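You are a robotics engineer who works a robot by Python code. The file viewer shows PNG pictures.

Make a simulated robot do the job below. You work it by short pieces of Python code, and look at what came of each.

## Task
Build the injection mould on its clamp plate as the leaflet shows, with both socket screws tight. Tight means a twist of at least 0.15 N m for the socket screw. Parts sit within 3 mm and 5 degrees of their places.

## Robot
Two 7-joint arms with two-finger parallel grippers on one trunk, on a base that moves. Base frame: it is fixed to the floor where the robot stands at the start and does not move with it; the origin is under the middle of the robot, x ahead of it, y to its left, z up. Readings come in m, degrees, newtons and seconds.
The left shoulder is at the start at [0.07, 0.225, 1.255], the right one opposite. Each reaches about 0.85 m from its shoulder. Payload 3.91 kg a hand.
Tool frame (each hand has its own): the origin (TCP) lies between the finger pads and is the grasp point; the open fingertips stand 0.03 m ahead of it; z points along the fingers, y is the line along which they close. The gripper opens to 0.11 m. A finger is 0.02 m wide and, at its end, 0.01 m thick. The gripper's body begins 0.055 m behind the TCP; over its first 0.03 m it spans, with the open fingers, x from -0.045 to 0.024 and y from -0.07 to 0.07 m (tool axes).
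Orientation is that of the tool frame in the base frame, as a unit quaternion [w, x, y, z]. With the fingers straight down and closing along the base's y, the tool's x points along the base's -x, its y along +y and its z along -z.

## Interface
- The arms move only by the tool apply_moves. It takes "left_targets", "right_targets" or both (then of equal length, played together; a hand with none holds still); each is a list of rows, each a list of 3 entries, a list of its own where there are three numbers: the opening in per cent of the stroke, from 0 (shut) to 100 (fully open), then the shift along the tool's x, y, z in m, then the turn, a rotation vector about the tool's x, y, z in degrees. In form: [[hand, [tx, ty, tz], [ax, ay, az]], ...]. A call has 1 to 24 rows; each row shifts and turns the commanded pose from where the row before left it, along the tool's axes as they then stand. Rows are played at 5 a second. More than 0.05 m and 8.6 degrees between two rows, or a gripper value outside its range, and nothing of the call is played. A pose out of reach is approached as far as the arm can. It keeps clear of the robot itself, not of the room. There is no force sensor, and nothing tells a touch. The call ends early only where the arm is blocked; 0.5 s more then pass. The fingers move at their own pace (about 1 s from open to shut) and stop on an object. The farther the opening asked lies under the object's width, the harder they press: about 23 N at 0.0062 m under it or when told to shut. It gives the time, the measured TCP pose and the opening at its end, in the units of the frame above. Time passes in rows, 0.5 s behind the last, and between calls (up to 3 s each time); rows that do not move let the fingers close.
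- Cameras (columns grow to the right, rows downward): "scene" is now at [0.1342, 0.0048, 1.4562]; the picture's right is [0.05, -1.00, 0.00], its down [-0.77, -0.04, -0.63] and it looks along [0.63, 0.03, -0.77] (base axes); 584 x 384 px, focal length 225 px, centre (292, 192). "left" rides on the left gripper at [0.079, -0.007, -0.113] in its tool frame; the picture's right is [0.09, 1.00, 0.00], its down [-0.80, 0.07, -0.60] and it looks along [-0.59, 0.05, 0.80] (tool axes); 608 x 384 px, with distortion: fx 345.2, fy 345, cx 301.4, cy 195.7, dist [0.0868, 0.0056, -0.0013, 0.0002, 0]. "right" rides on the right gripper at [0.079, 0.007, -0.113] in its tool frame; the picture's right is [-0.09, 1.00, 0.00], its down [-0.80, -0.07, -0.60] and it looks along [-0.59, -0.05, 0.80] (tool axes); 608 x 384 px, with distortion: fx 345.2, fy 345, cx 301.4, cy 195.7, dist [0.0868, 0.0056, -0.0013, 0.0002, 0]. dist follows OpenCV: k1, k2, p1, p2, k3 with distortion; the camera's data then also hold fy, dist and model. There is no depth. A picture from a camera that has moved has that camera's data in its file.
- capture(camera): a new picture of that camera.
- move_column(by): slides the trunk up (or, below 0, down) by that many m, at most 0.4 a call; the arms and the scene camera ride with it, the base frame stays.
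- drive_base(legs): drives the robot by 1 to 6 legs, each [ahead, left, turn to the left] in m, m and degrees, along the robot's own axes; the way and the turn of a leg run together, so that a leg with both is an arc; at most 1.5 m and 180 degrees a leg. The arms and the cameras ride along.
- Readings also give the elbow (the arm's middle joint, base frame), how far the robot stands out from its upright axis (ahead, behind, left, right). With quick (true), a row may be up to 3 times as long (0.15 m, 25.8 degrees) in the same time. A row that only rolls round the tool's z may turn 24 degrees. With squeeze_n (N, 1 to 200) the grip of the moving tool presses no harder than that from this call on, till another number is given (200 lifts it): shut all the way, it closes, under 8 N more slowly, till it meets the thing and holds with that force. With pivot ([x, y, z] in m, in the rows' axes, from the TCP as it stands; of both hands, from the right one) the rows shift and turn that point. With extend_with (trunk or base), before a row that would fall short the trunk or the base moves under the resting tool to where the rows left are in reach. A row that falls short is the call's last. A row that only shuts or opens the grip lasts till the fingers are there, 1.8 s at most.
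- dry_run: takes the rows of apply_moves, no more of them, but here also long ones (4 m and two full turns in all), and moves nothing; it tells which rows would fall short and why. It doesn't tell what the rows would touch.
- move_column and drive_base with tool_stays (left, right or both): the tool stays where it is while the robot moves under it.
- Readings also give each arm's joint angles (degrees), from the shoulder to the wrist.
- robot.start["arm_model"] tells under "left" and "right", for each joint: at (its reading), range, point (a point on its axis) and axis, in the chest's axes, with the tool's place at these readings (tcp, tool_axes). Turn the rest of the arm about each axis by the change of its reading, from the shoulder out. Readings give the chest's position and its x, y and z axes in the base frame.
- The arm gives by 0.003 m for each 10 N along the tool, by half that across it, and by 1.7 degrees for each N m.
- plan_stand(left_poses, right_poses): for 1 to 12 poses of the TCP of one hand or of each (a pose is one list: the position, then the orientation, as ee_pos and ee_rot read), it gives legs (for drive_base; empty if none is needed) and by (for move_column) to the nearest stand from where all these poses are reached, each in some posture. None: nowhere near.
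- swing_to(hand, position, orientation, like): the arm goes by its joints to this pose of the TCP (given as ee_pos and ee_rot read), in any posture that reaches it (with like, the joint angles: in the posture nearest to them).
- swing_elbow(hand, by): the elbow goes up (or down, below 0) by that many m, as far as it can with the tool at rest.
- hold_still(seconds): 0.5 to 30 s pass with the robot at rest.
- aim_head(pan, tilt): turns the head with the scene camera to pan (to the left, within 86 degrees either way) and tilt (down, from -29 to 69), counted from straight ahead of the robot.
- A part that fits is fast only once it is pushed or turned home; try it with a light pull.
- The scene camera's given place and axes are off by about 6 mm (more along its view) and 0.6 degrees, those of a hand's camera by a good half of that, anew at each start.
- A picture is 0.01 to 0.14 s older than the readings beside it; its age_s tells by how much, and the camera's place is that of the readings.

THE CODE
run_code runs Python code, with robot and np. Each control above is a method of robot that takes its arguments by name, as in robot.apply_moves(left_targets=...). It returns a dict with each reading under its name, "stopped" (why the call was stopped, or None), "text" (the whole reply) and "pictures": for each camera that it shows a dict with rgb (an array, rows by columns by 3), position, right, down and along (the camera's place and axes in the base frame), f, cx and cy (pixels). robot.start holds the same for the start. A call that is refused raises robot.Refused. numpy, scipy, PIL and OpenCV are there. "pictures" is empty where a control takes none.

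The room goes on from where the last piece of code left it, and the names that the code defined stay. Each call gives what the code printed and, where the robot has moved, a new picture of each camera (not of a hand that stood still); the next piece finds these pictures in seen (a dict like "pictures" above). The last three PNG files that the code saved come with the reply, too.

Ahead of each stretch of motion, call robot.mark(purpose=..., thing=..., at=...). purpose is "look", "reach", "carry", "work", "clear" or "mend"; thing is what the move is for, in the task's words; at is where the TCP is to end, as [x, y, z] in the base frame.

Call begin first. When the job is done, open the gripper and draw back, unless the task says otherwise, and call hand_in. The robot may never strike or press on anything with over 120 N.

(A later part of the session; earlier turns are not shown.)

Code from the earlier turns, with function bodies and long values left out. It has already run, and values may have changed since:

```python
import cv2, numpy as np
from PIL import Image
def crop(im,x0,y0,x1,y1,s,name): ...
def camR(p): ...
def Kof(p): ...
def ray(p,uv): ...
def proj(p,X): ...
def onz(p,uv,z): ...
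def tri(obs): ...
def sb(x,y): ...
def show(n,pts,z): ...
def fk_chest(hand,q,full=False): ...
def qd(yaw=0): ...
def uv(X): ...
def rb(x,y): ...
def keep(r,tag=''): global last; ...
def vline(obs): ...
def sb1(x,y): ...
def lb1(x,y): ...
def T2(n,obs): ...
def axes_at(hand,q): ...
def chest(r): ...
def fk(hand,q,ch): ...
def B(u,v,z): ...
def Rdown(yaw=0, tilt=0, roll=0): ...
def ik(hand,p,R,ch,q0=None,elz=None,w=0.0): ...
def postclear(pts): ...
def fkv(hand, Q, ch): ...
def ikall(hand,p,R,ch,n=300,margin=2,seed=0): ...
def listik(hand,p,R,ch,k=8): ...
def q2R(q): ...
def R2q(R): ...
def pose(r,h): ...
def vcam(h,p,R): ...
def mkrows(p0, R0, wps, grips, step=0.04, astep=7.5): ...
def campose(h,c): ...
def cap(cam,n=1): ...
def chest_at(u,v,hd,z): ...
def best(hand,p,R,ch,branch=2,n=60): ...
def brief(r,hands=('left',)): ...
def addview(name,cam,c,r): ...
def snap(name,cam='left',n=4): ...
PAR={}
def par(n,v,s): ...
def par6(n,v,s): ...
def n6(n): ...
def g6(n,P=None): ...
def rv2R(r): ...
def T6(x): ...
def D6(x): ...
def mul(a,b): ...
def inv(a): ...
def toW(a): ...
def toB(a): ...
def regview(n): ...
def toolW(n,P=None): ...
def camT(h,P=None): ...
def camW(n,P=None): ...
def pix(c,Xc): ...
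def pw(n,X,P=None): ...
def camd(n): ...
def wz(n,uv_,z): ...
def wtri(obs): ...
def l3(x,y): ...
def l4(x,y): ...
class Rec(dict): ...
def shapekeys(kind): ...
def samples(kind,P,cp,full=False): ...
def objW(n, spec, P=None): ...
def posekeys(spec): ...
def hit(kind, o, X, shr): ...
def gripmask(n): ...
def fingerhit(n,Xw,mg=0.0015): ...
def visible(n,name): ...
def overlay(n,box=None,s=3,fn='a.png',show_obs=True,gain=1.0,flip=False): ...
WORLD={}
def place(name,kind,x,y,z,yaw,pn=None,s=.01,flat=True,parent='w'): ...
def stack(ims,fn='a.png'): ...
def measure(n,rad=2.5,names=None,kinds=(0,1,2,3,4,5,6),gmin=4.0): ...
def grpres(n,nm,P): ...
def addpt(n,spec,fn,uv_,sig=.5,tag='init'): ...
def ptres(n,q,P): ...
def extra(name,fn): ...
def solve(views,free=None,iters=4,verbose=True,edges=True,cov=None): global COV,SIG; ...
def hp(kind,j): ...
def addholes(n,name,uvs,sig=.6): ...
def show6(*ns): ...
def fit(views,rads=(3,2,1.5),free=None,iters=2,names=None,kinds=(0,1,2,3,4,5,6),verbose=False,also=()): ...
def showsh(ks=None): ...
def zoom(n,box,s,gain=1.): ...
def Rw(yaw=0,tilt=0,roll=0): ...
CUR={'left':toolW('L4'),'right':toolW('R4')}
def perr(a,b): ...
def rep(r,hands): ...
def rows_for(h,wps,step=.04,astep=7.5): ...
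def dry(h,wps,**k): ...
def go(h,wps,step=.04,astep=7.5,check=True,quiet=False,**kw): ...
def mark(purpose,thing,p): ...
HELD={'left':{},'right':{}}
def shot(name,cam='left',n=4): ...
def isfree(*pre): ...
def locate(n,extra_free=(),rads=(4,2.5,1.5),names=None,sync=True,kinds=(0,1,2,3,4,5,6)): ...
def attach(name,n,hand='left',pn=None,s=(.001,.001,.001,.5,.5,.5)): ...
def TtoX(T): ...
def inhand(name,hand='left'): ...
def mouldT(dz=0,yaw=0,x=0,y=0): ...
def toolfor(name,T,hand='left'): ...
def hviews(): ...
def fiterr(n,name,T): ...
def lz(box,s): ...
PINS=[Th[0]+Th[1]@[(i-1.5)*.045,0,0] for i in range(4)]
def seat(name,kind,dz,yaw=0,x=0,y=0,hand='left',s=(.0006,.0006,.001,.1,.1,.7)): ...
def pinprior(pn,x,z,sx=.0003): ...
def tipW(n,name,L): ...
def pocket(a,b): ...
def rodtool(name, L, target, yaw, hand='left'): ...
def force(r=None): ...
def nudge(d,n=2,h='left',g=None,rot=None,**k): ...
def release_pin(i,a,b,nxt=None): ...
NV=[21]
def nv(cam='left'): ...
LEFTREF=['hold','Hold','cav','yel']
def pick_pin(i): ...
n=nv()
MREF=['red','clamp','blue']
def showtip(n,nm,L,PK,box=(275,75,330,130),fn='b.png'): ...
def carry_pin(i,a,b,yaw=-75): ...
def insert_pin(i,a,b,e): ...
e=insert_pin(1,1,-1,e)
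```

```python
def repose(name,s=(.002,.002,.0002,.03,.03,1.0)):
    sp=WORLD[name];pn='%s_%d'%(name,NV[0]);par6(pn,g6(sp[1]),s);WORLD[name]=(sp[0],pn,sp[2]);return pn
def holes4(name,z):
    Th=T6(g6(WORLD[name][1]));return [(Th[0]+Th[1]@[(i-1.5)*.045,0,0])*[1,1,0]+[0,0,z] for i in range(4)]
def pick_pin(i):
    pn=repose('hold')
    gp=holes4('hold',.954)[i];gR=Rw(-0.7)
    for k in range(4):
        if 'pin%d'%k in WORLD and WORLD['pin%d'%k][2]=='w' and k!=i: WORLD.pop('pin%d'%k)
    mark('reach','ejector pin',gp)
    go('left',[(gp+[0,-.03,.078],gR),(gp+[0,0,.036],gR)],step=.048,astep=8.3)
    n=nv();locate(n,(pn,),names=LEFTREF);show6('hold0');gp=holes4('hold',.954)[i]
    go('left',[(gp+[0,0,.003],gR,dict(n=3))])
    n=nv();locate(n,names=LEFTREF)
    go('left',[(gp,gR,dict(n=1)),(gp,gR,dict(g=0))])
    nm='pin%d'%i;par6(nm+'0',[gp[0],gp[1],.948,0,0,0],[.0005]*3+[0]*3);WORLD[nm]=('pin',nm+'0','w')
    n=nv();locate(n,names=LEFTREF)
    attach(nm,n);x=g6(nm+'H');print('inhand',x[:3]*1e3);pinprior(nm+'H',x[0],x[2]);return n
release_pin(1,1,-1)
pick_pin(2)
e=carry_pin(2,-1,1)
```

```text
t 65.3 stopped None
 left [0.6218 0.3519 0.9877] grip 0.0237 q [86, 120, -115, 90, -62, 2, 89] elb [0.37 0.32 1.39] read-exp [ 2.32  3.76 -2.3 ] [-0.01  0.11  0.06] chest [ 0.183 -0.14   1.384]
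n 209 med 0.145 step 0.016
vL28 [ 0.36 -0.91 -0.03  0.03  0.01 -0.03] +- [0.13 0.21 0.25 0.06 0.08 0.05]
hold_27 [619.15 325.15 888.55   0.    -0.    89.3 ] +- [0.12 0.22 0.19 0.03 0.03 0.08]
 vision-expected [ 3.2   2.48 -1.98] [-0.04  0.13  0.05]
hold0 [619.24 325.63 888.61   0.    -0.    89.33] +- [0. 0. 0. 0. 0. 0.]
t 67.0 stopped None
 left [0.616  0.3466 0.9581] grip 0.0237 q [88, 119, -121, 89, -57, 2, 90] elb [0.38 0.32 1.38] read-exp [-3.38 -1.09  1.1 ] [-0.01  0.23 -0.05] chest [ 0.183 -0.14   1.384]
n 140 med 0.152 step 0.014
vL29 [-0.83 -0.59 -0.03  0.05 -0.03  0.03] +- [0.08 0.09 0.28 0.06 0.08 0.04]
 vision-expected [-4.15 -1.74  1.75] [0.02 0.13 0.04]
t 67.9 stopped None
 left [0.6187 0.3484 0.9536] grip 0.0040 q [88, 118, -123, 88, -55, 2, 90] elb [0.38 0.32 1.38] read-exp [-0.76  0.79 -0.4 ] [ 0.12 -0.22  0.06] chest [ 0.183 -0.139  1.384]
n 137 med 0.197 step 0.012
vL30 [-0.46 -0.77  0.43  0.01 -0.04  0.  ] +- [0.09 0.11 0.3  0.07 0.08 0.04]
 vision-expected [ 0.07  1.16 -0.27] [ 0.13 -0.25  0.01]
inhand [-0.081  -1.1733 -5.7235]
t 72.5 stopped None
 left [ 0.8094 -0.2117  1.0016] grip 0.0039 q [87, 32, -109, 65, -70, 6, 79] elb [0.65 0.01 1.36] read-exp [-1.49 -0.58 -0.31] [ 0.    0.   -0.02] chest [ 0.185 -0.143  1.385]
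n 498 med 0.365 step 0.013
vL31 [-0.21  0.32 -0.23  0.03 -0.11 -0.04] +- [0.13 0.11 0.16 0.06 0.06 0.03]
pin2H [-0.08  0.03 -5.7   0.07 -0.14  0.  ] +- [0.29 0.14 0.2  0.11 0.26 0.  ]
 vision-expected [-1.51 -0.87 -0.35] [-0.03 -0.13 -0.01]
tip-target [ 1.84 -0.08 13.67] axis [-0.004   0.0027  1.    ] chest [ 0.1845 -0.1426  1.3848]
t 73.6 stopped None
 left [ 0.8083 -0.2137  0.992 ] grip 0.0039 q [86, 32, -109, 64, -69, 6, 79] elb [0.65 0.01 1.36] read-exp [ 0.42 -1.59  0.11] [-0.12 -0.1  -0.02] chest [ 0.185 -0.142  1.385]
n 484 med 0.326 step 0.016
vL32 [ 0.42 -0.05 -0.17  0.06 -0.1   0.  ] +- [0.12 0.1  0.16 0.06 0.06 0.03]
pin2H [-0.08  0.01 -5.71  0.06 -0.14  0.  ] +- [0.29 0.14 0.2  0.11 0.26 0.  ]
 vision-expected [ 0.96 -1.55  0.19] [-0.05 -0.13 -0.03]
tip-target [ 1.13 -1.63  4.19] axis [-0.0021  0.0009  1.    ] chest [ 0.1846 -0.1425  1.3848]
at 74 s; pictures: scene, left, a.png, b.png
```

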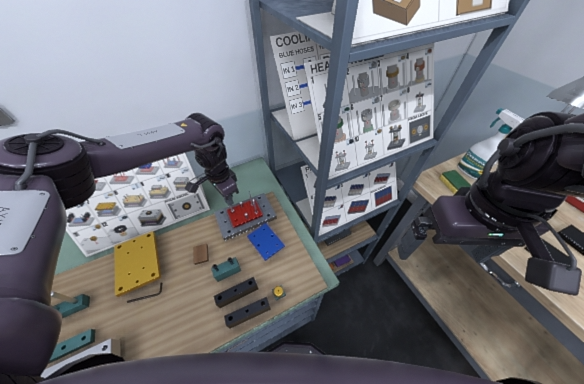

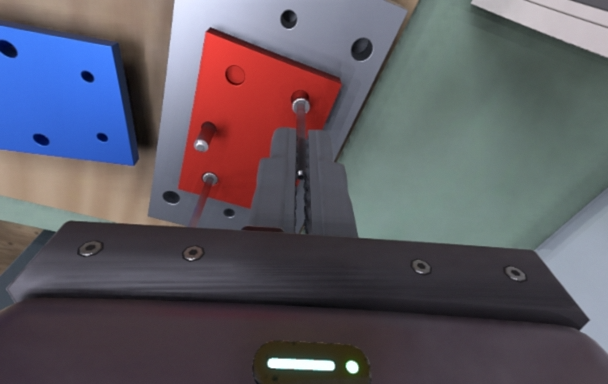

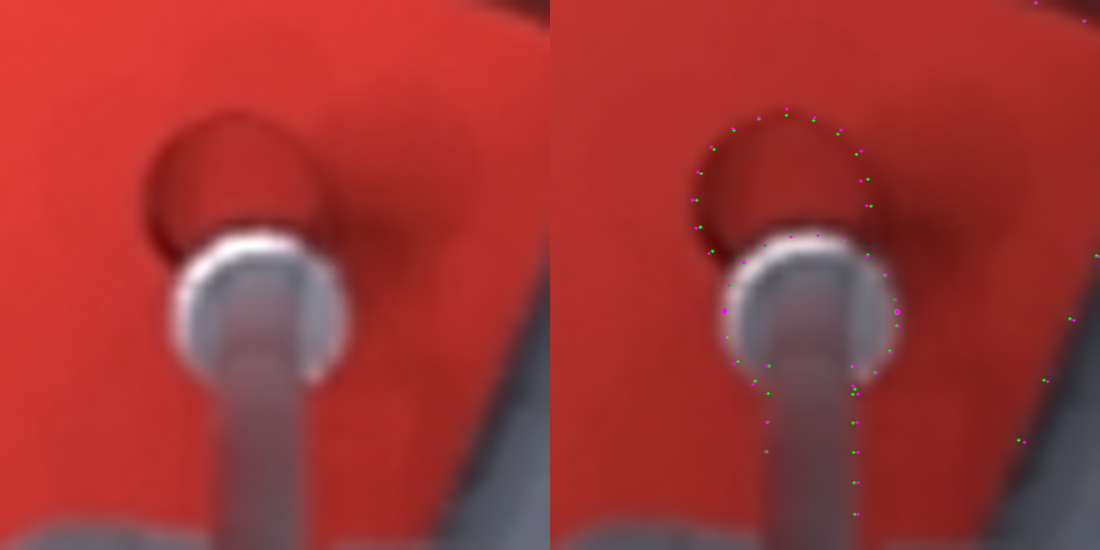

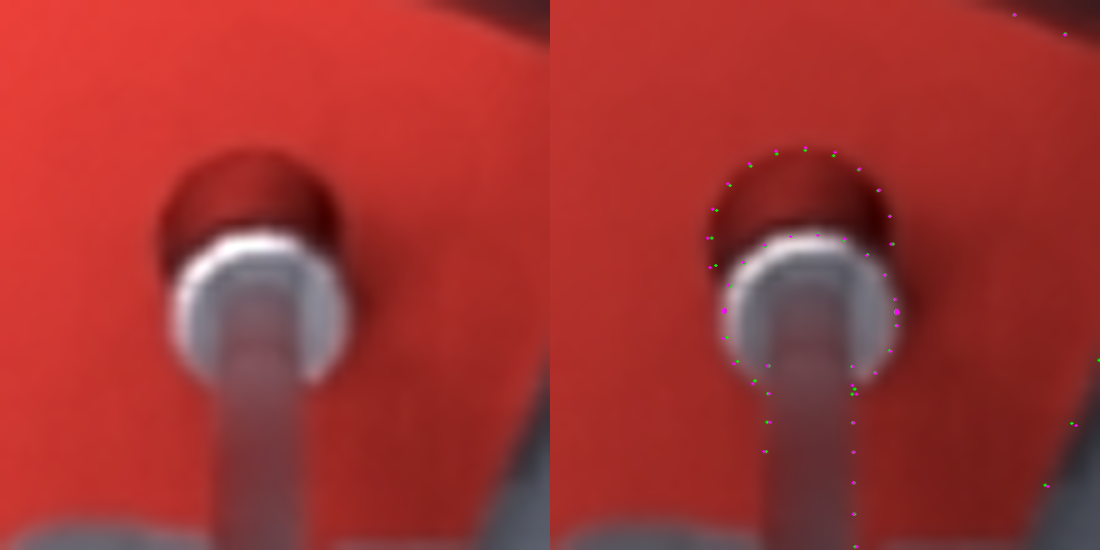

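```python
def centre_rod(nm,L,PK,e,zs=.0015,tol=.0009,ref=None,free=True,box=(275,75,330,130),gain=.85):
    for it in range(3):
        if np.hypot(e[0],e[1])<tol: break
        nudge([-e[0]*gain,-e[1]*gain,min(0,zs-e[2])],n=2,quiet=True)
        n=nv();locate(n,(nm+'H',) if free else (),names=(ref or MREF)+([nm] if free else []),rads=(3,1.5,1.2));e=showtip(n,nm,L,PK,box)
    return e
e=centre_rod('pin2',.0774,pocket(-1,1),e,zs=.0025)
if np.hypot(e[0],e[1])<.0009: e=insert_pin(2,-1,1,e*[.7,.7,1])
```

```text
n 480 med 0.327 step 0.017
vL33 [ 0.26  0.36  0.19  0.04 -0.1  -0.08] +- [0.12 0.1  0.16 0.06 0.06 0.03]
pin2H [-0.08  0.01 -5.72  0.08 -0.15  0.  ] +- [0.29 0.14 0.2  0.11 0.26 0.  ]
 vision-expected [-0.13  0.12  0.15] [ 0.07 -0.    0.12]
tip-target [ 0.06 -0.04  2.64] axis [-0.0024 -0.0002  1.    ] chest [ 0.1844 -0.1424  1.3846]
t 75.6 stopped None
 left [ 0.8099 -0.213   0.9841] grip 0.0039 q [86, 31, -112, 63, -67, 7, 80] elb [0.65 0.01 1.36] read-exp [ 2.22 -0.8   2.2 ] [0.09 0.15 0.06] chest [ 0.184 -0.142  1.385]
n 416 med 0.471 step 0.078
vL34 [-0.37  0.63 -0.36  0.01  0.04 -0.04] +- [0.11 0.1  0.15 0.06 0.06 0.03]
 vision-expected [ 0.67 -0.28  1.36] [0.06 0.22 0.  ]
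tip-target [ 0.37 -0.2  -4.64] axis [ 0.0014 -0.0012  1.    ] chest [ 0.1844 -0.1425  1.3847]
at 76 s; pictures: scene, left, b.png, c.png
```

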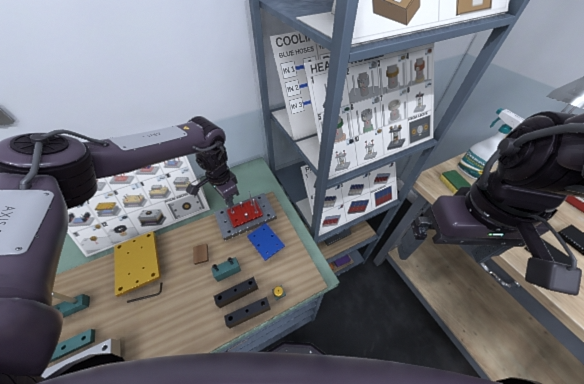

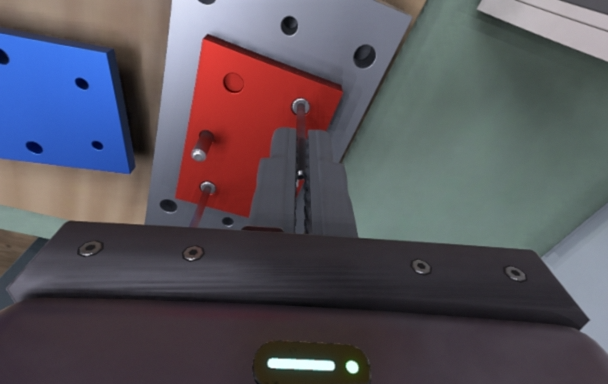

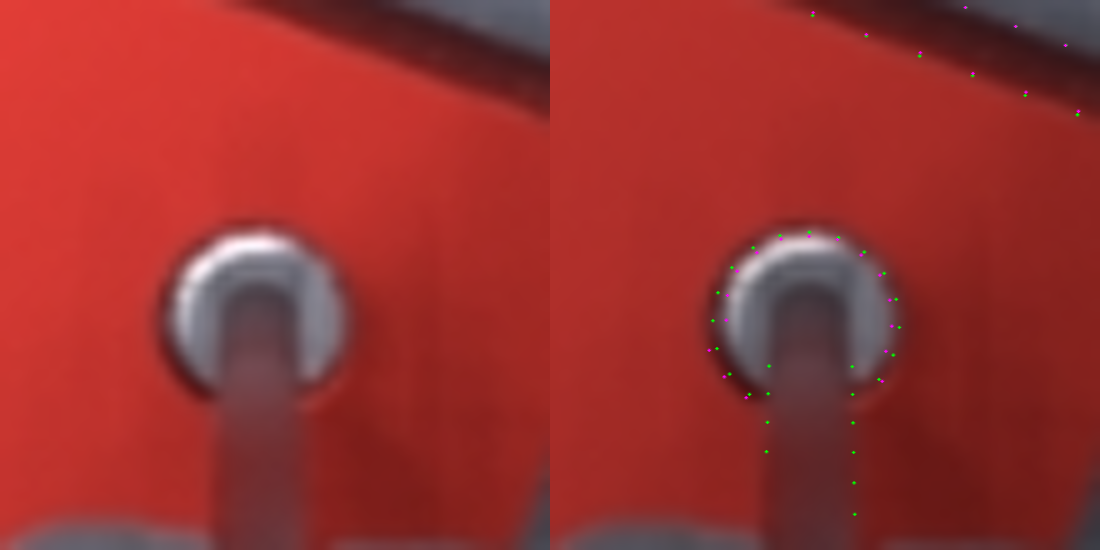

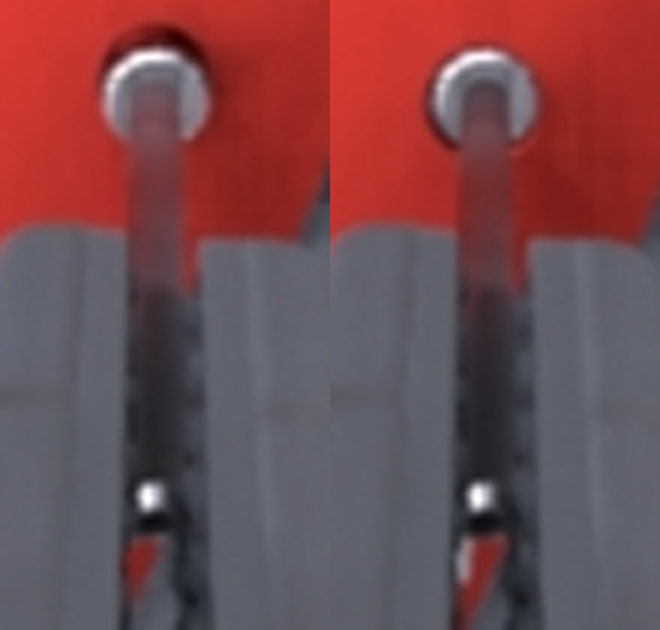

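```python
release_pin(2,-1,1)
pick_pin(3)
e=carry_pin(3,-1,-1)
e=centre_rod('pin3',.0774,pocket(-1,-1),e,zs=.0025)
```

```text
t 81.4 stopped None
 left [0.6245 0.3943 0.9876] grip 0.0239 q [82, 118, -115, 81, -59, 8, 84] elb [0.38 0.32 1.4 ] read-exp [ 4.51  1.63 -2.4 ] [ 0.    0.   -0.05] chest [ 0.184 -0.139  1.384]
n 286 med 0.151 step 0.002
vL35 [-0.06 -0.2   0.13 -0.    0.01 -0.04] +- [0.27 0.23 0.23 0.07 0.08 0.07]
hold_34 [619.13 326.64 888.55   0.    -0.    89.52] +- [0.18 0.18 0.17 0.03 0.03 0.08]
 vision-expected [ 4.62  1.03 -2.48] [-0.02  0.02 -0.12]
hold0 [619.24 325.63 888.61   0.    -0.    89.33] +- [0. 0. 0. 0. 0. 0.]
t 82.4 stopped None
 left [0.6181 0.394  0.9562] grip 0.0239 q [84, 116, -122, 79, -53, 9, 85] elb [0.39 0.32 1.38] read-exp [-1.62 -0.12 -0.8 ] [ 0.    0.   -0.05] chest [ 0.184 -0.139  1.384]
n 220 med 0.167 step 0.004
vL36 [-0.33 -0.92  0.03 -0.02 -0.12 -0.  ] +- [0.11 0.1  0.19 0.07 0.07 0.04]
 vision-expected [-1.38 -0.54 -0.37] [ 0.   -0.16 -0.1 ]
t 83.3 stopped None
 left [0.6172 0.3939 0.9528] grip 0.0041 q [84, 115, -123, 79, -53, 9, 85] elb [0.39 0.32 1.38] read-exp [-2.52 -0.21 -1.2 ] [ 0.    0.   -0.05] chest [ 0.184 -0.139  1.384]
n 206 med 0.191 step 0.005
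vL37 [ 0.06 -0.53  0.25  0.   -0.14 -0.05] +- [0.11 0.09 0.18 0.07 0.07 0.04]
 vision-expected [-1.2  -0.58 -0.5 ] [-0.01 -0.18 -0.1 ]
inhand [ 1.1746  0.5991 -5.504 ]
t 88.1 stopped None
 left [ 0.7706 -0.2095  0.9995] grip 0.0041 q [87, 36, -109, 76, -69, 2, 86] elb [0.65 0.04 1.37] read-exp [ 0.1   0.33 -2.19] [-0.16 -0.03  0.14] chest [ 0.185 -0.142  1.389]
n 578 med 0.35 step 0.091
vL38 [ 0.86 -0.09  0.61  0.03  0.12 -0.07] +- [0.13 0.13 0.13 0.07 0.06 0.02]
pin3H [ 1.19  0.   -5.48 -0.03 -0.32  0.  ] +- [0.29 0.14 0.2  0.12 0.26 0.  ]
 vision-expected [ 1.2  -0.48 -0.99] [-0.09  0.1   0.06]
tip-target [ 4.14 -0.05 13.04] axis [0.0008 0.007  1.    ] chest [ 0.1854 -0.1418  1.3888]
t 89.3 stopped None
 left [ 0.7668 -0.2099  0.9929] grip 0.0041 q [86, 36, -109, 76, -69, 2, 86] elb [0.65 0.04 1.37] read-exp [-0.68  0.96  1.23] [-0.09  0.48  0.15] chest [ 0.185 -0.142  1.389]
n 561 med 0.354 step 0.082
vL39 [ 0.61 -0.21  0.53  0.01  0.1  -0.07] +- [0.12 0.12 0.12 0.07 0.06 0.02]
pin3H [ 1.19 -0.   -5.49 -0.02 -0.32  0.  ] +- [0.29 0.14 0.2  0.11 0.26 0.  ]
 vision-expected [-0.26  0.2   1.57] [-0.06  0.56  0.05]
tip-target [-1.07  0.12  5.56] axis [0.0097 0.0009 1.    ] chest [ 0.1854 -0.1419  1.3888]
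n 553 med 0.373 step 0.109
vL40 [ 0.97 -0.28  0.14  0.02  0.01 -0.  ] +- [0.12 0.11 0.12 0.07 0.06 0.02]
pin3H [ 1.19 -0.   -5.5  -0.04 -0.32  0.  ] +- [0.29 0.14 0.2  0.11 0.26 0.  ]
 vision-expected [-0.28  0.33 -0.53] [-0.   -0.04  0.03]
tip-target [-0.41  0.33  1.96] axis [0.0093 0.0011 1.    ] chest [ 0.1853 -0.1418  1.3888]
at 90 s; pictures: scene, left, a.png, b.png
```

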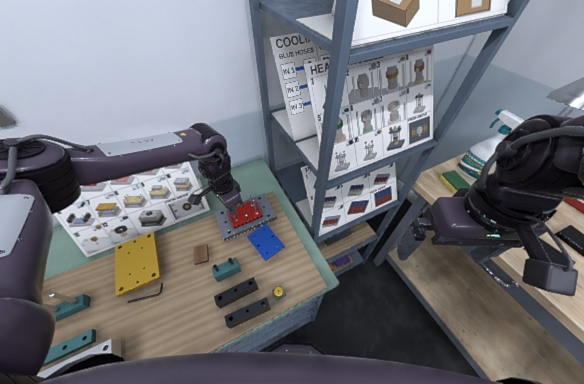

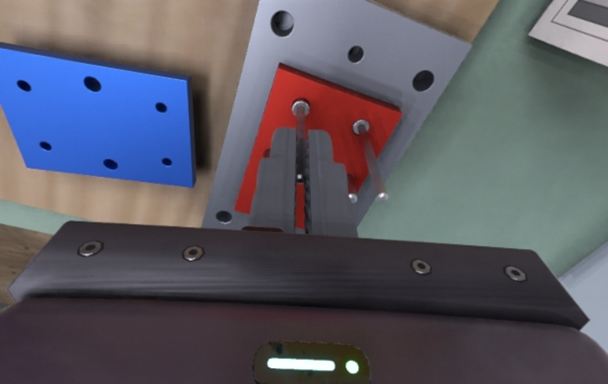

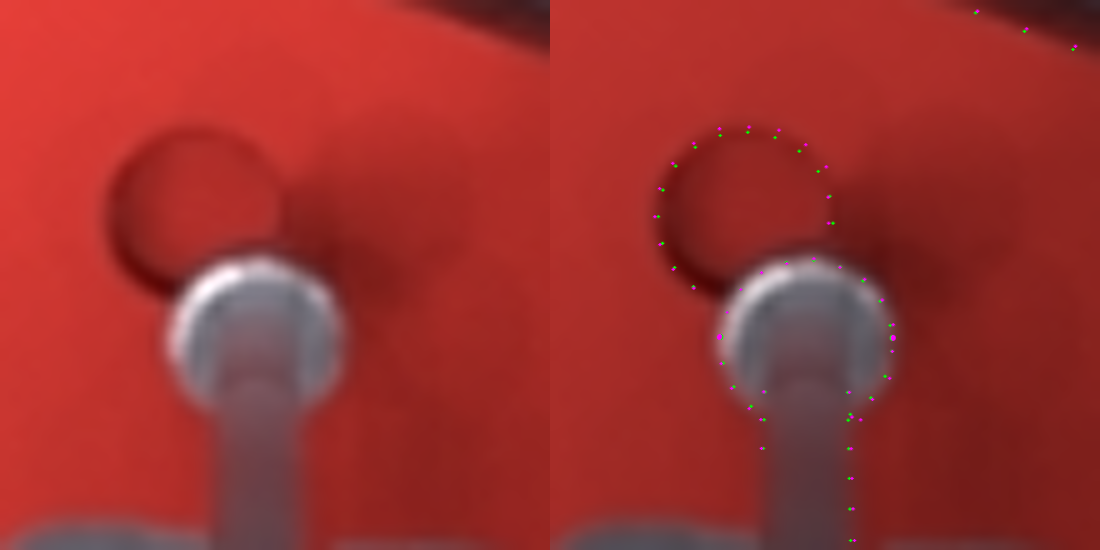

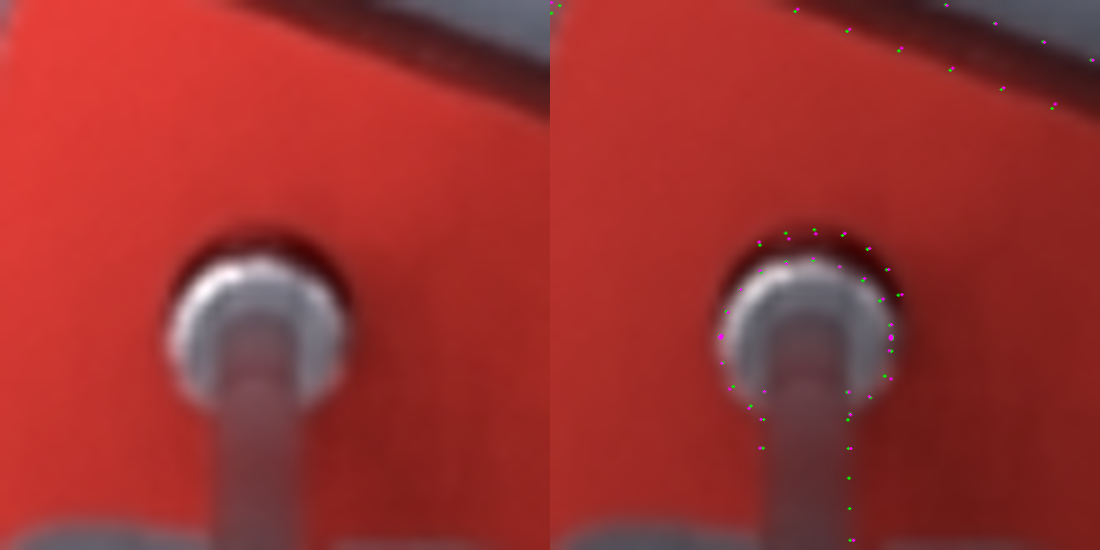

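```python
e=insert_pin(3,-1,-1,e*[0,.3,1])
```

```text
t 91.6 stopped None
 left [ 0.7687 -0.212   0.9861] grip 0.0041 q [85, 35, -109, 74, -68, 2, 85] elb [0.65 0.03 1.36] read-exp [ 0.78 -1.49  4.41] [ 0.13 -0.43  0.06] chest [ 0.183 -0.143  1.389]
n 487 med 0.385 step 0.043
vL41 [ 0.23  0.55  0.63 -0.05  0.22 -0.03] +- [0.11 0.11 0.12 0.07 0.06 0.02]
 vision-expected [ 0.94 -0.81  5.45] [-0.   -0.11  0.04]
tip-target [ 0.7  -0.58 -0.55] axis [0.0073 0.0011 1.    ] chest [ 0.1832 -0.1428  1.389 ]
at 92 s; pictures: scene, b.png, c.png
```

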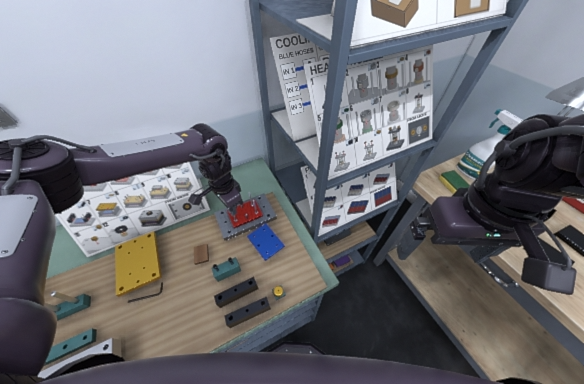

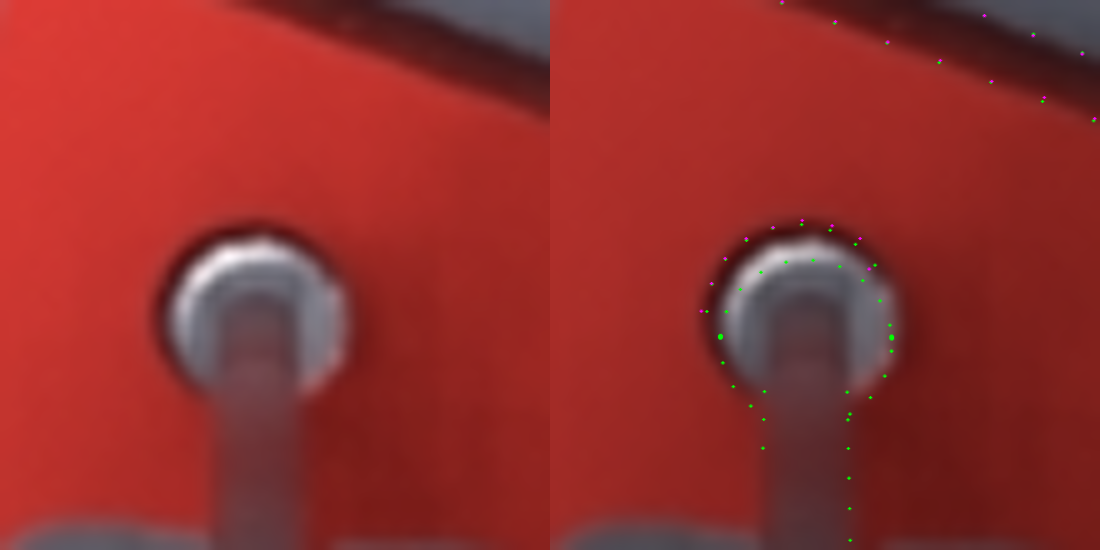

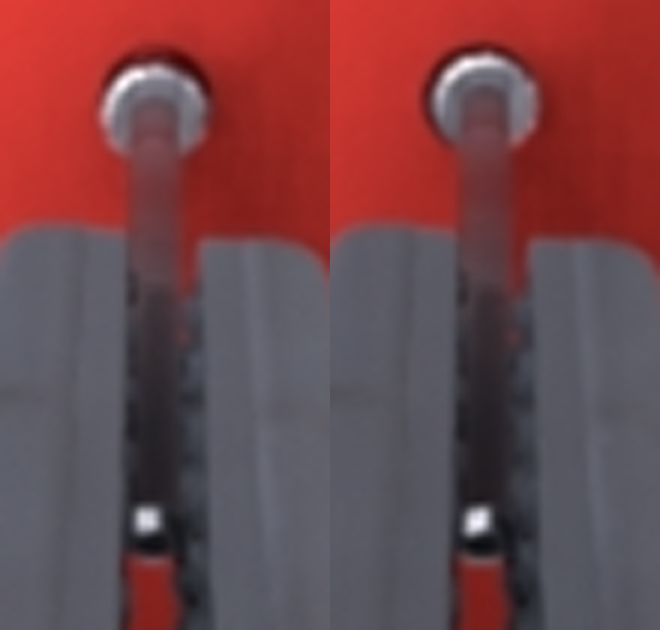

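```python
mark('mend','ejector pin',CUR['left'][0]-[0,0,.005])
nudge([-.0008,0,.0065],n=2)
PK=pocket(-1,-1);PAR['pin3H.4']=.5
n=nv();locate(n,('pin3H',),names=MREF+['pin3'],rads=(2,1.5,1.2));e=showtip(n,'pin3',.0774,PK)
```

```text
t 92.4 stopped None
 left [ 0.7666 -0.2087  0.988 ] grip 0.0041 q [85, 36, -109, 76, -68, 2, 86] elb [0.65 0.03 1.36] read-exp [-1.41  2.62 -5.64] [-0.15 -0.12  0.02] chest [ 0.185 -0.143  1.389]
n 548 med 0.349 step 0.092
vL42 [ 0.51  0.04  0.29  0.    0.14 -0.03] +- [0.12 0.11 0.12 0.07 0.06 0.02]
pin3H [ 1.14  0.01 -5.53  0.06  0.48  0.  ] +- [0.29 0.14 0.2  0.11 0.26 0.  ]
 vision-expected [-0.64  2.04 -5.2 ] [-0.06  0.08 -0.02]
tip-target [-1.01  2.5   0.73] axis [ 0.0107 -0.0118  0.9999] chest [ 0.1847 -0.1429  1.3889]
at 92 s; pictures: scene, b.png
```

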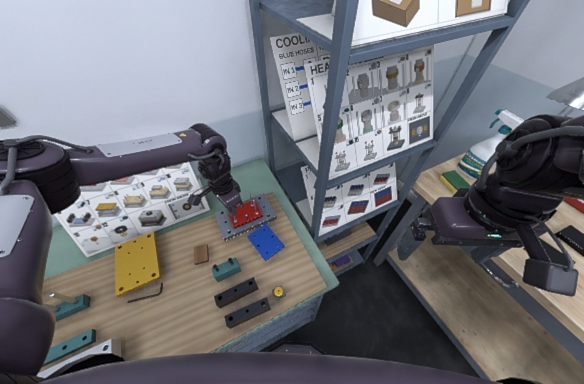

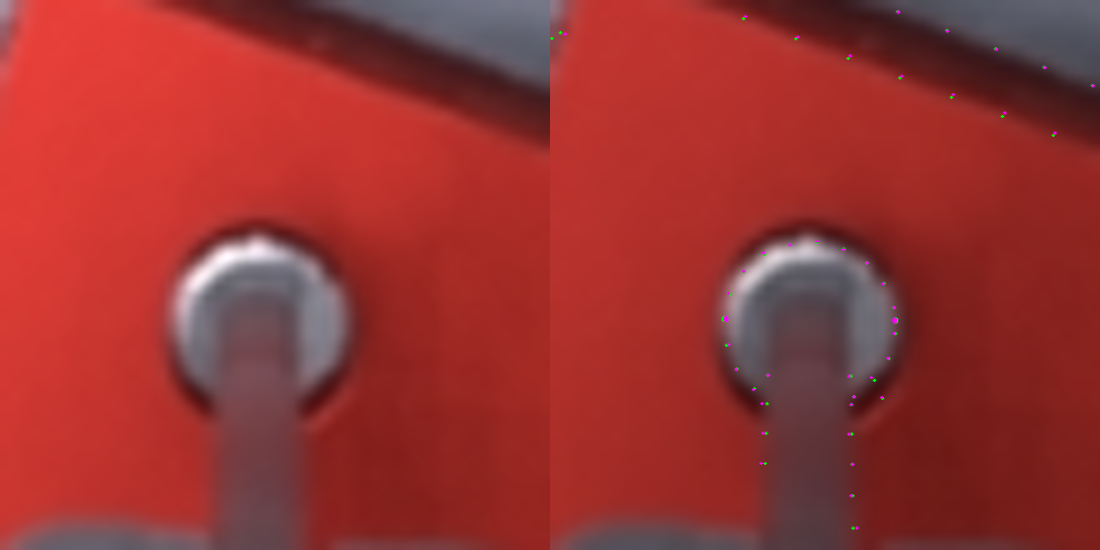

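```python
nudge([.0005,-.0018,-.001],n=3)
n=nv();locate(n,('pin3H',),names=MREF+['pin3'],rads=(2,1.5,1.2));e=showtip(n,'pin3',.0774,PK)
```

```text
t 93.2 stopped None
 left [ 0.7661 -0.2112  0.9873] grip 0.0041 q [85, 35, -109, 75, -68, 2, 86] elb [0.66 0.03 1.36] read-exp [-1.83 -0.08 -0.14] [ 0.06 -0.17  0.04] chest [ 0.184 -0.143  1.389]
n 543 med 0.346 step 0.129
vL43 [ 1.15 -0.3   0.43  0.    0.05 -0.01] +- [0.12 0.11 0.12 0.07 0.06 0.02]
pin3H [ 1.13  0.01 -5.53  0.05  0.47  0.  ] +- [0.29 0.14 0.2  0.11 0.26 0.  ]
 vision-expected [-0.26 -0.49 -0.03] [ 0.03 -0.1   0.02]
tip-target [-0.64  0.25 -0.3 ] axis [ 0.0092 -0.0121  0.9999] chest [ 0.1845 -0.143   1.389 ]
at 93 s; pictures: scene, b.png
```

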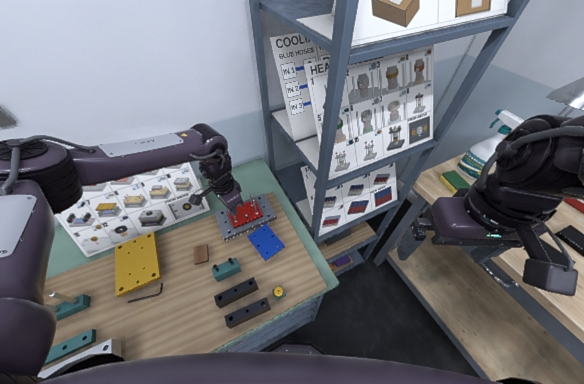

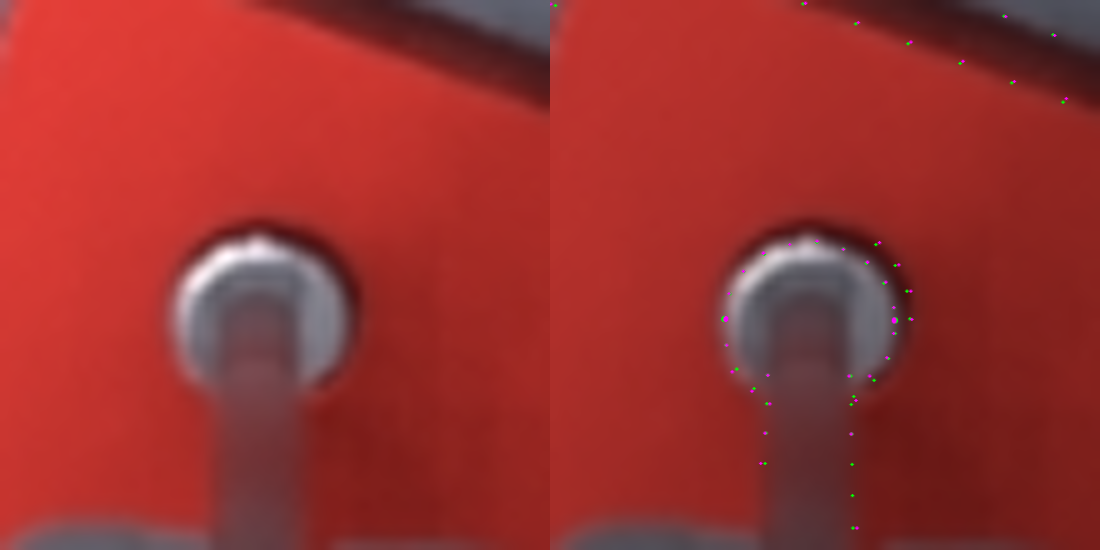

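```python
nudge([.0002,0,-.005],n=4)
n=nv();locate(n,names=MREF,rads=(2,1.5,1.2));e=showtip(n,'pin3',.0774,PK)
```

```text
t 94.1 stopped None
 left [ 0.7678 -0.213   0.982 ] grip 0.0041 q [85, 35, -109, 74, -68, 2, 85] elb [0.65 0.03 1.36] read-exp [-0.07 -1.43 -0.41] [-0.06 -0.01  0.1 ] chest [ 0.185 -0.143  1.389]
n 493 med 0.392 step 0.141
vL44 [-0.06  1.07  0.82 -0.02  0.13 -0.11] +- [0.11 0.1  0.12 0.07 0.06 0.02]
 vision-expected [ 0.6  -0.42  0.8 ] [-0.05  0.12 -0.03]
tip-target [-0.01 -0.24 -4.5 ] axis [ 0.0112 -0.0114  0.9999] chest [ 0.1847 -0.1432  1.389 ]
at 94 s; pictures: scene, left, b.png
```

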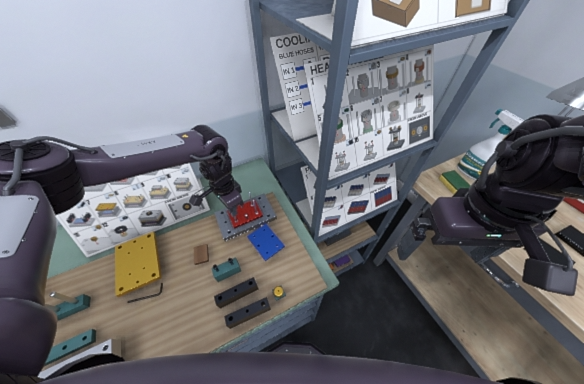

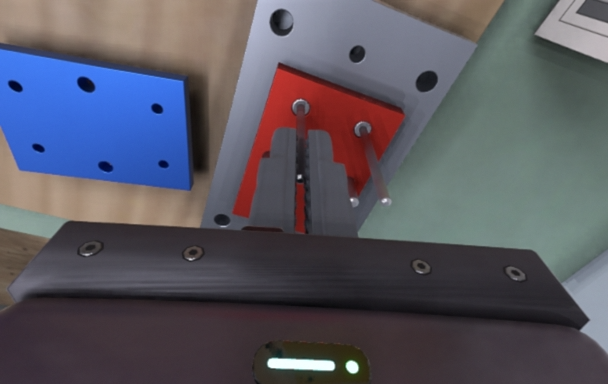

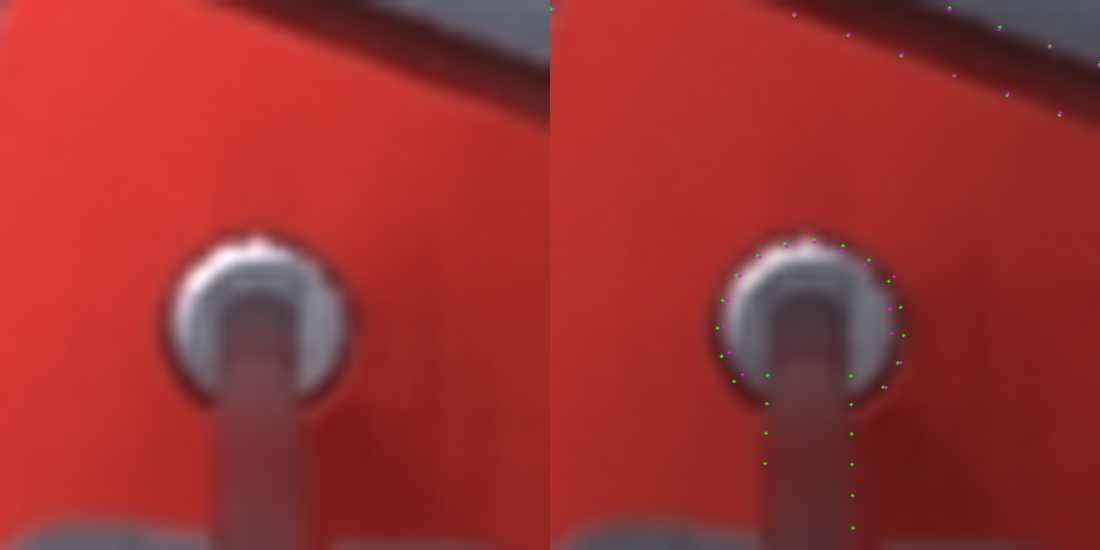

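```python
p,R=CUR['left'];mark('clear','ejector pin',p+[0,0,.05])
go('left',[(p,R,dict(g=22,n=2)),(p+[0,0,.04],R,dict(n=2)),(p+[.003,.008,.06],Rw(-92),dict(g=92,n=3))],astep=8.3)
HELD['left'].pop('pin3');par6('pin3M',[-.038,-.02,.0724,0,0,0],[.001,.001,.0005,.4,.4,0]);WORLD['pin3']=('pin','pin3M',WORLD['red'])
n=nv();locate(n,names=MREF);overlay(n,s=2.4);print(n)
Image.fromarray(zoom(n,(230,30,400,230),6,1.1)).save('b.png')
```

```text
t 96.6 stopped None
 left [ 0.7683 -0.204   1.0408] grip 0.1016 q [94, 39, -111, 82, -72, 5, 71] elb [0.65 0.05 1.39] read-exp [-3.1   0.   -2.41] [ 0.33 -0.31 -0.13] chest [ 0.185 -0.142  1.385]
n 609 med 0.286 step 0.033
vL45 [ 0.23  0.7   0.46 -0.   -0.02  0.01] +- [0.15 0.15 0.15 0.06 0.05 0.03]
 vision-expected [-2.55  1.12 -0.98] [ 0.37 -0.3  -0.1 ]
L45
at 97 s; pictures: scene, left, a.png, b.png
```

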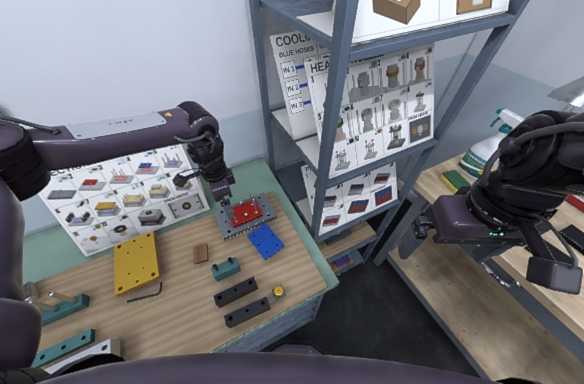

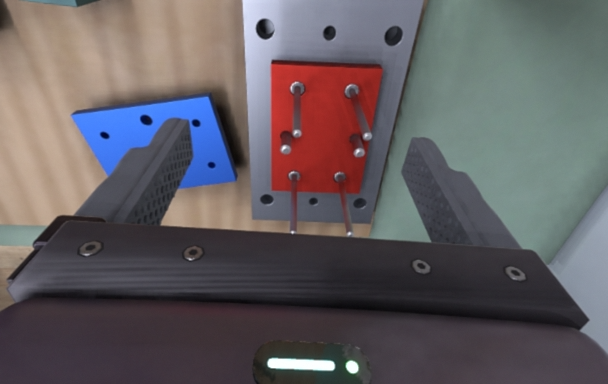

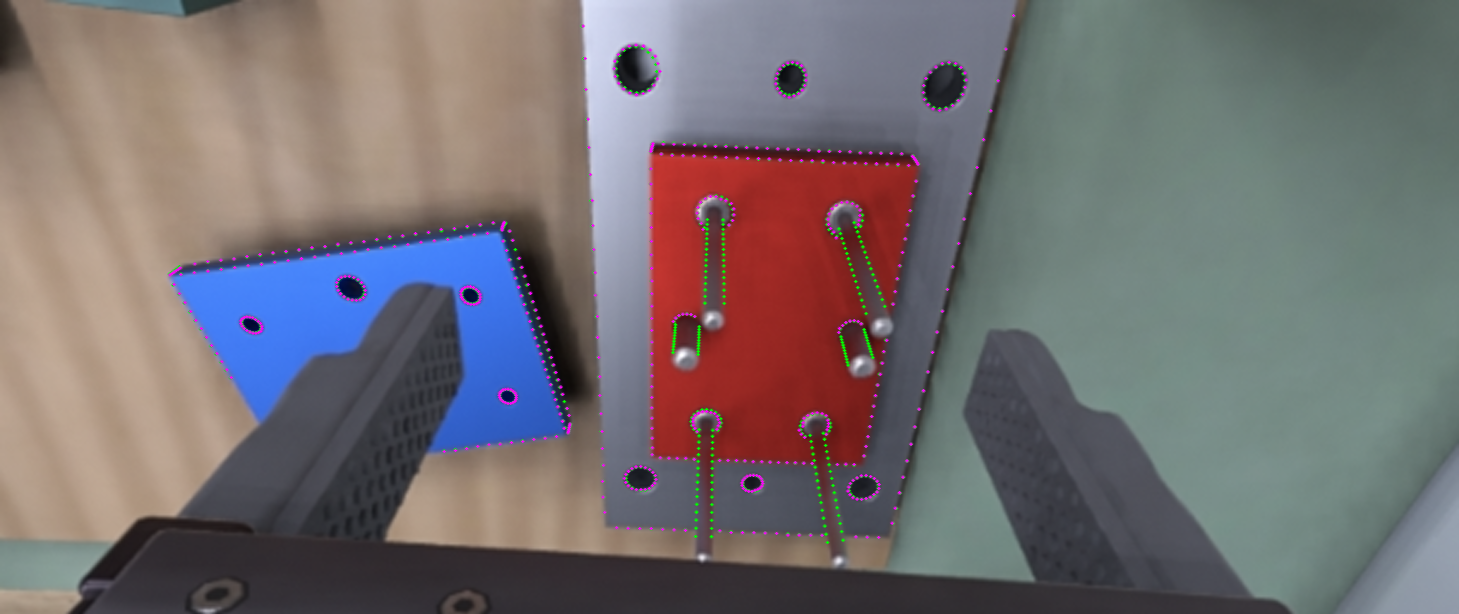

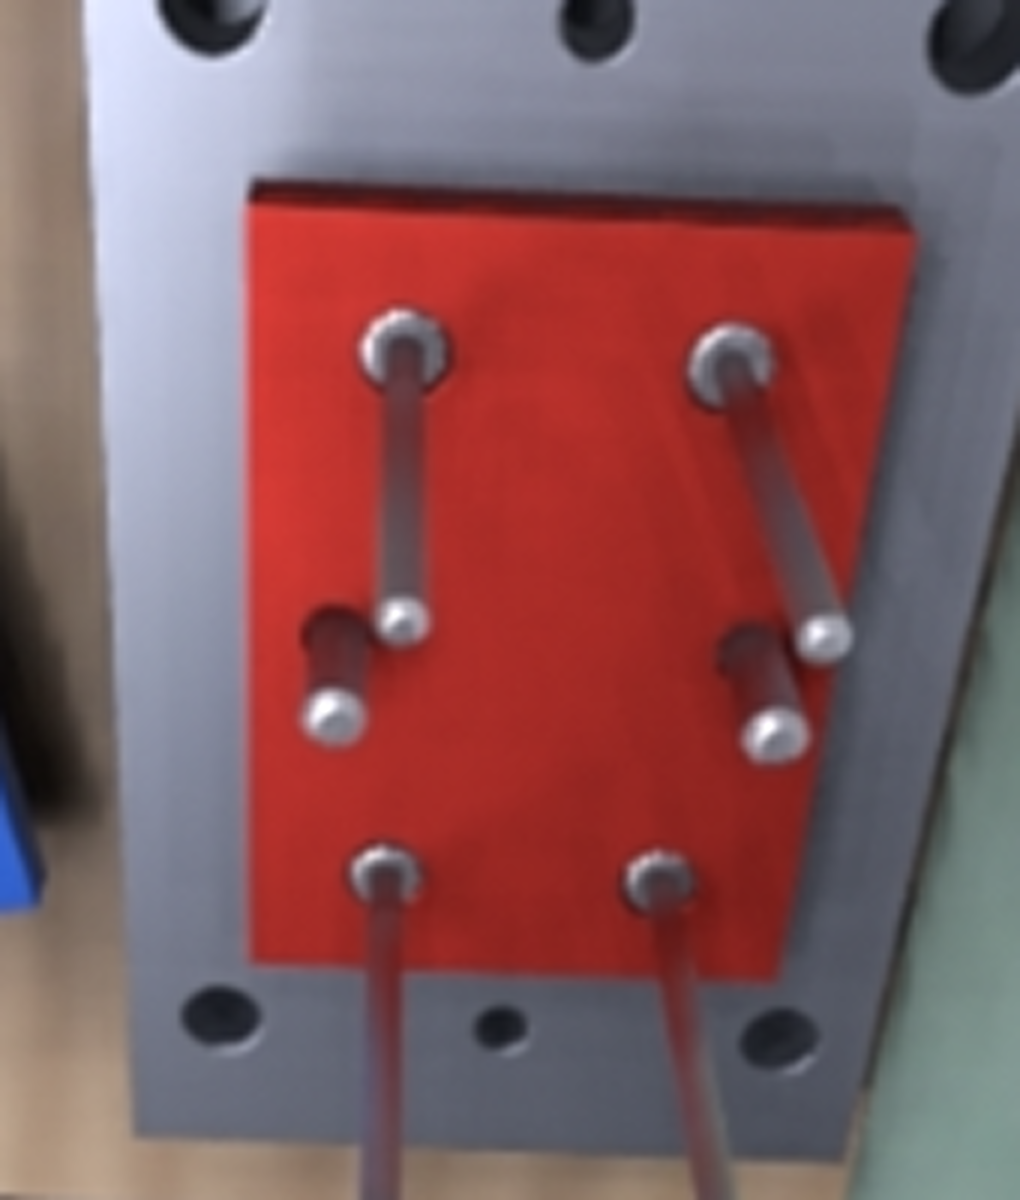

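```python
def mloc(X): Ti=inv(mouldT());return (np.atleast_2d(X)@Ti[1].T+Ti[0])*1e3
zz=lz((230,30),6)
print(mloc(wz('L45',[zz(401,620),zz(824,637)],.9758)),mloc(wz('L45',[zz(334,716),zz(775,735)],.8924+.033)))
print(mloc(wz('L22',lz((180,0),5)(619,660),.9758)))
for k in('red','blue'): pass
fit([n for n in hviews() if n not in('L41','L24')],(1.5,),also=('S0','S1'),iters=2,names=['red','blue','clamp','yel','cav','hold','Hold','sp0','sp1'])
show6('mleft','mright','clamp0','blue0','redM');showsh()
CUR['left']=toolW('L45')
b0=g6('blue0');gp=np.array([b0[0],b0[1],b0[2]+.0225]);gR=Rw(b0[5]-180)
dry('left',[(gp+[0,0,.11],gR),(gp,gR)],step=.3,astep=60)
```

```text
[[ 37.2447  20.7843  83.3827]
 [ 37.4258 -20.2594  83.3797]] [[ -0.8607  27.8484  32.9828]
 [ -0.8141 -28.4673  32.9786]]
[[-38.2433 -20.7606  83.3787]]
n 18510 med 0.203 step 0.203
mleft [ 0.85  1.9  -3.39 -0.01 -0.17  0.14] +- [0.11 0.2  0.26 0.03 0.03 0.03]
mright [ 1.53 -0.6   4.42  0.25  0.17 -0.02] +- [0.22 0.29 0.33 0.07 0.06 0.05]
clamp0 [ 787.72 -250.27  892.62    0.01   -0.03   89.62] +- [0.14 0.18 0.29 0.03 0.03 0.03]
blue0 [ 653.01 -274.69  894.7    -0.01   -0.02   11.63] +- [0.14 0.16 0.29 0.03 0.03 0.04]
redM [  0.23   0.25  11.9   -0.16   0.07 180.22] +- [0.05 0.03 0.12 0.07 0.06 0.02]
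{'px': 73.99, 'py': 45.03, 'ex': 38.03, 'ey': 20.01, 'gy': 28.01, 'cL': 199.69, 'cW': 119.69, 'cT': 21.35, 'cR': 6.19, 'cS': 4.44, 'gR': 4.0, 'gH': 35.0, 'rL': 109.53, 'rW': 79.68, 'rT': 11.79, 'rP': 5.53, 'rG': 4.46, 'bL': 109.52, 'bW': 79.53, 'bT': 10.1, 'bE': 3.23, 'bG': 4.43, 'yL': 174.26, 'yW': 120.08, 'yT': 15.85, 'yP': 6.28, 'yS': 4.22, 'yE': 3.01, 'sL': 119.77, 'sW': 25.83, 'sH': 44.6, 'sP': 6.01, 'sS': 4.1, 'kL': 173.59, 'kW': 119.57, 'kT': 39.01, 'kP': 6.57, 'kS': 6.5, 'kB': 4.0, 'hL': 166.76, 'hW': 31.98, 'hT': 17.42, 'hD': 45.01, 'hR': 5.5, 'HL': 166.8, 'HW': 32.21, 'HT': 29.73, 'HD': 45.03, 'HR': 6.64, 'pR': 2.46, 'zt': 871.31}
3 rows: every row is in reach
at 97 s; pictures: scene
```

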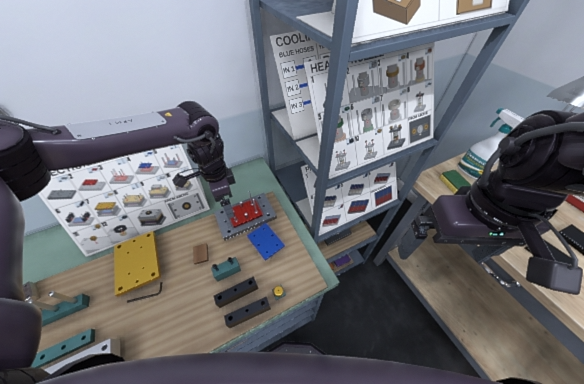

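```python
gp=np.array([b0[0],b0[1],b0[2]+.0215])
mark('reach','blue retainer plate',gp)
go('left',[(gp+[.01,.005,.11],gR),(gp+[0,0,.035],gR,dict(n=3))],step=.048,astep=8.3)
n=nv();locate(n,names=['blue','sp0','sp1','clamp']);overlay(n,s=2.4);print(n)
```

```text
t 99.8 stopped None
 left [ 0.6552 -0.278   0.952 ] grip 0.1016 q [88, 23, -121, 87, -58, 0, 16] elb [ 0.65 -0.03  1.37] read-exp [ 2.24 -3.33  0.8 ] [0.   0.   0.12] chest [ 0.183 -0.144  1.387]
n 243 med 0.322 step 0.025
vL46 [-0.18 -0.71  0.09 -0.04  0.04  0.06] +- [0.08 0.1  0.13 0.09 0.08 0.04]
 vision-expected [ 2.34 -3.82  0.85] [0.03 0.03 0.21]
L46
at 100 s; pictures: scene, left, a.png
```

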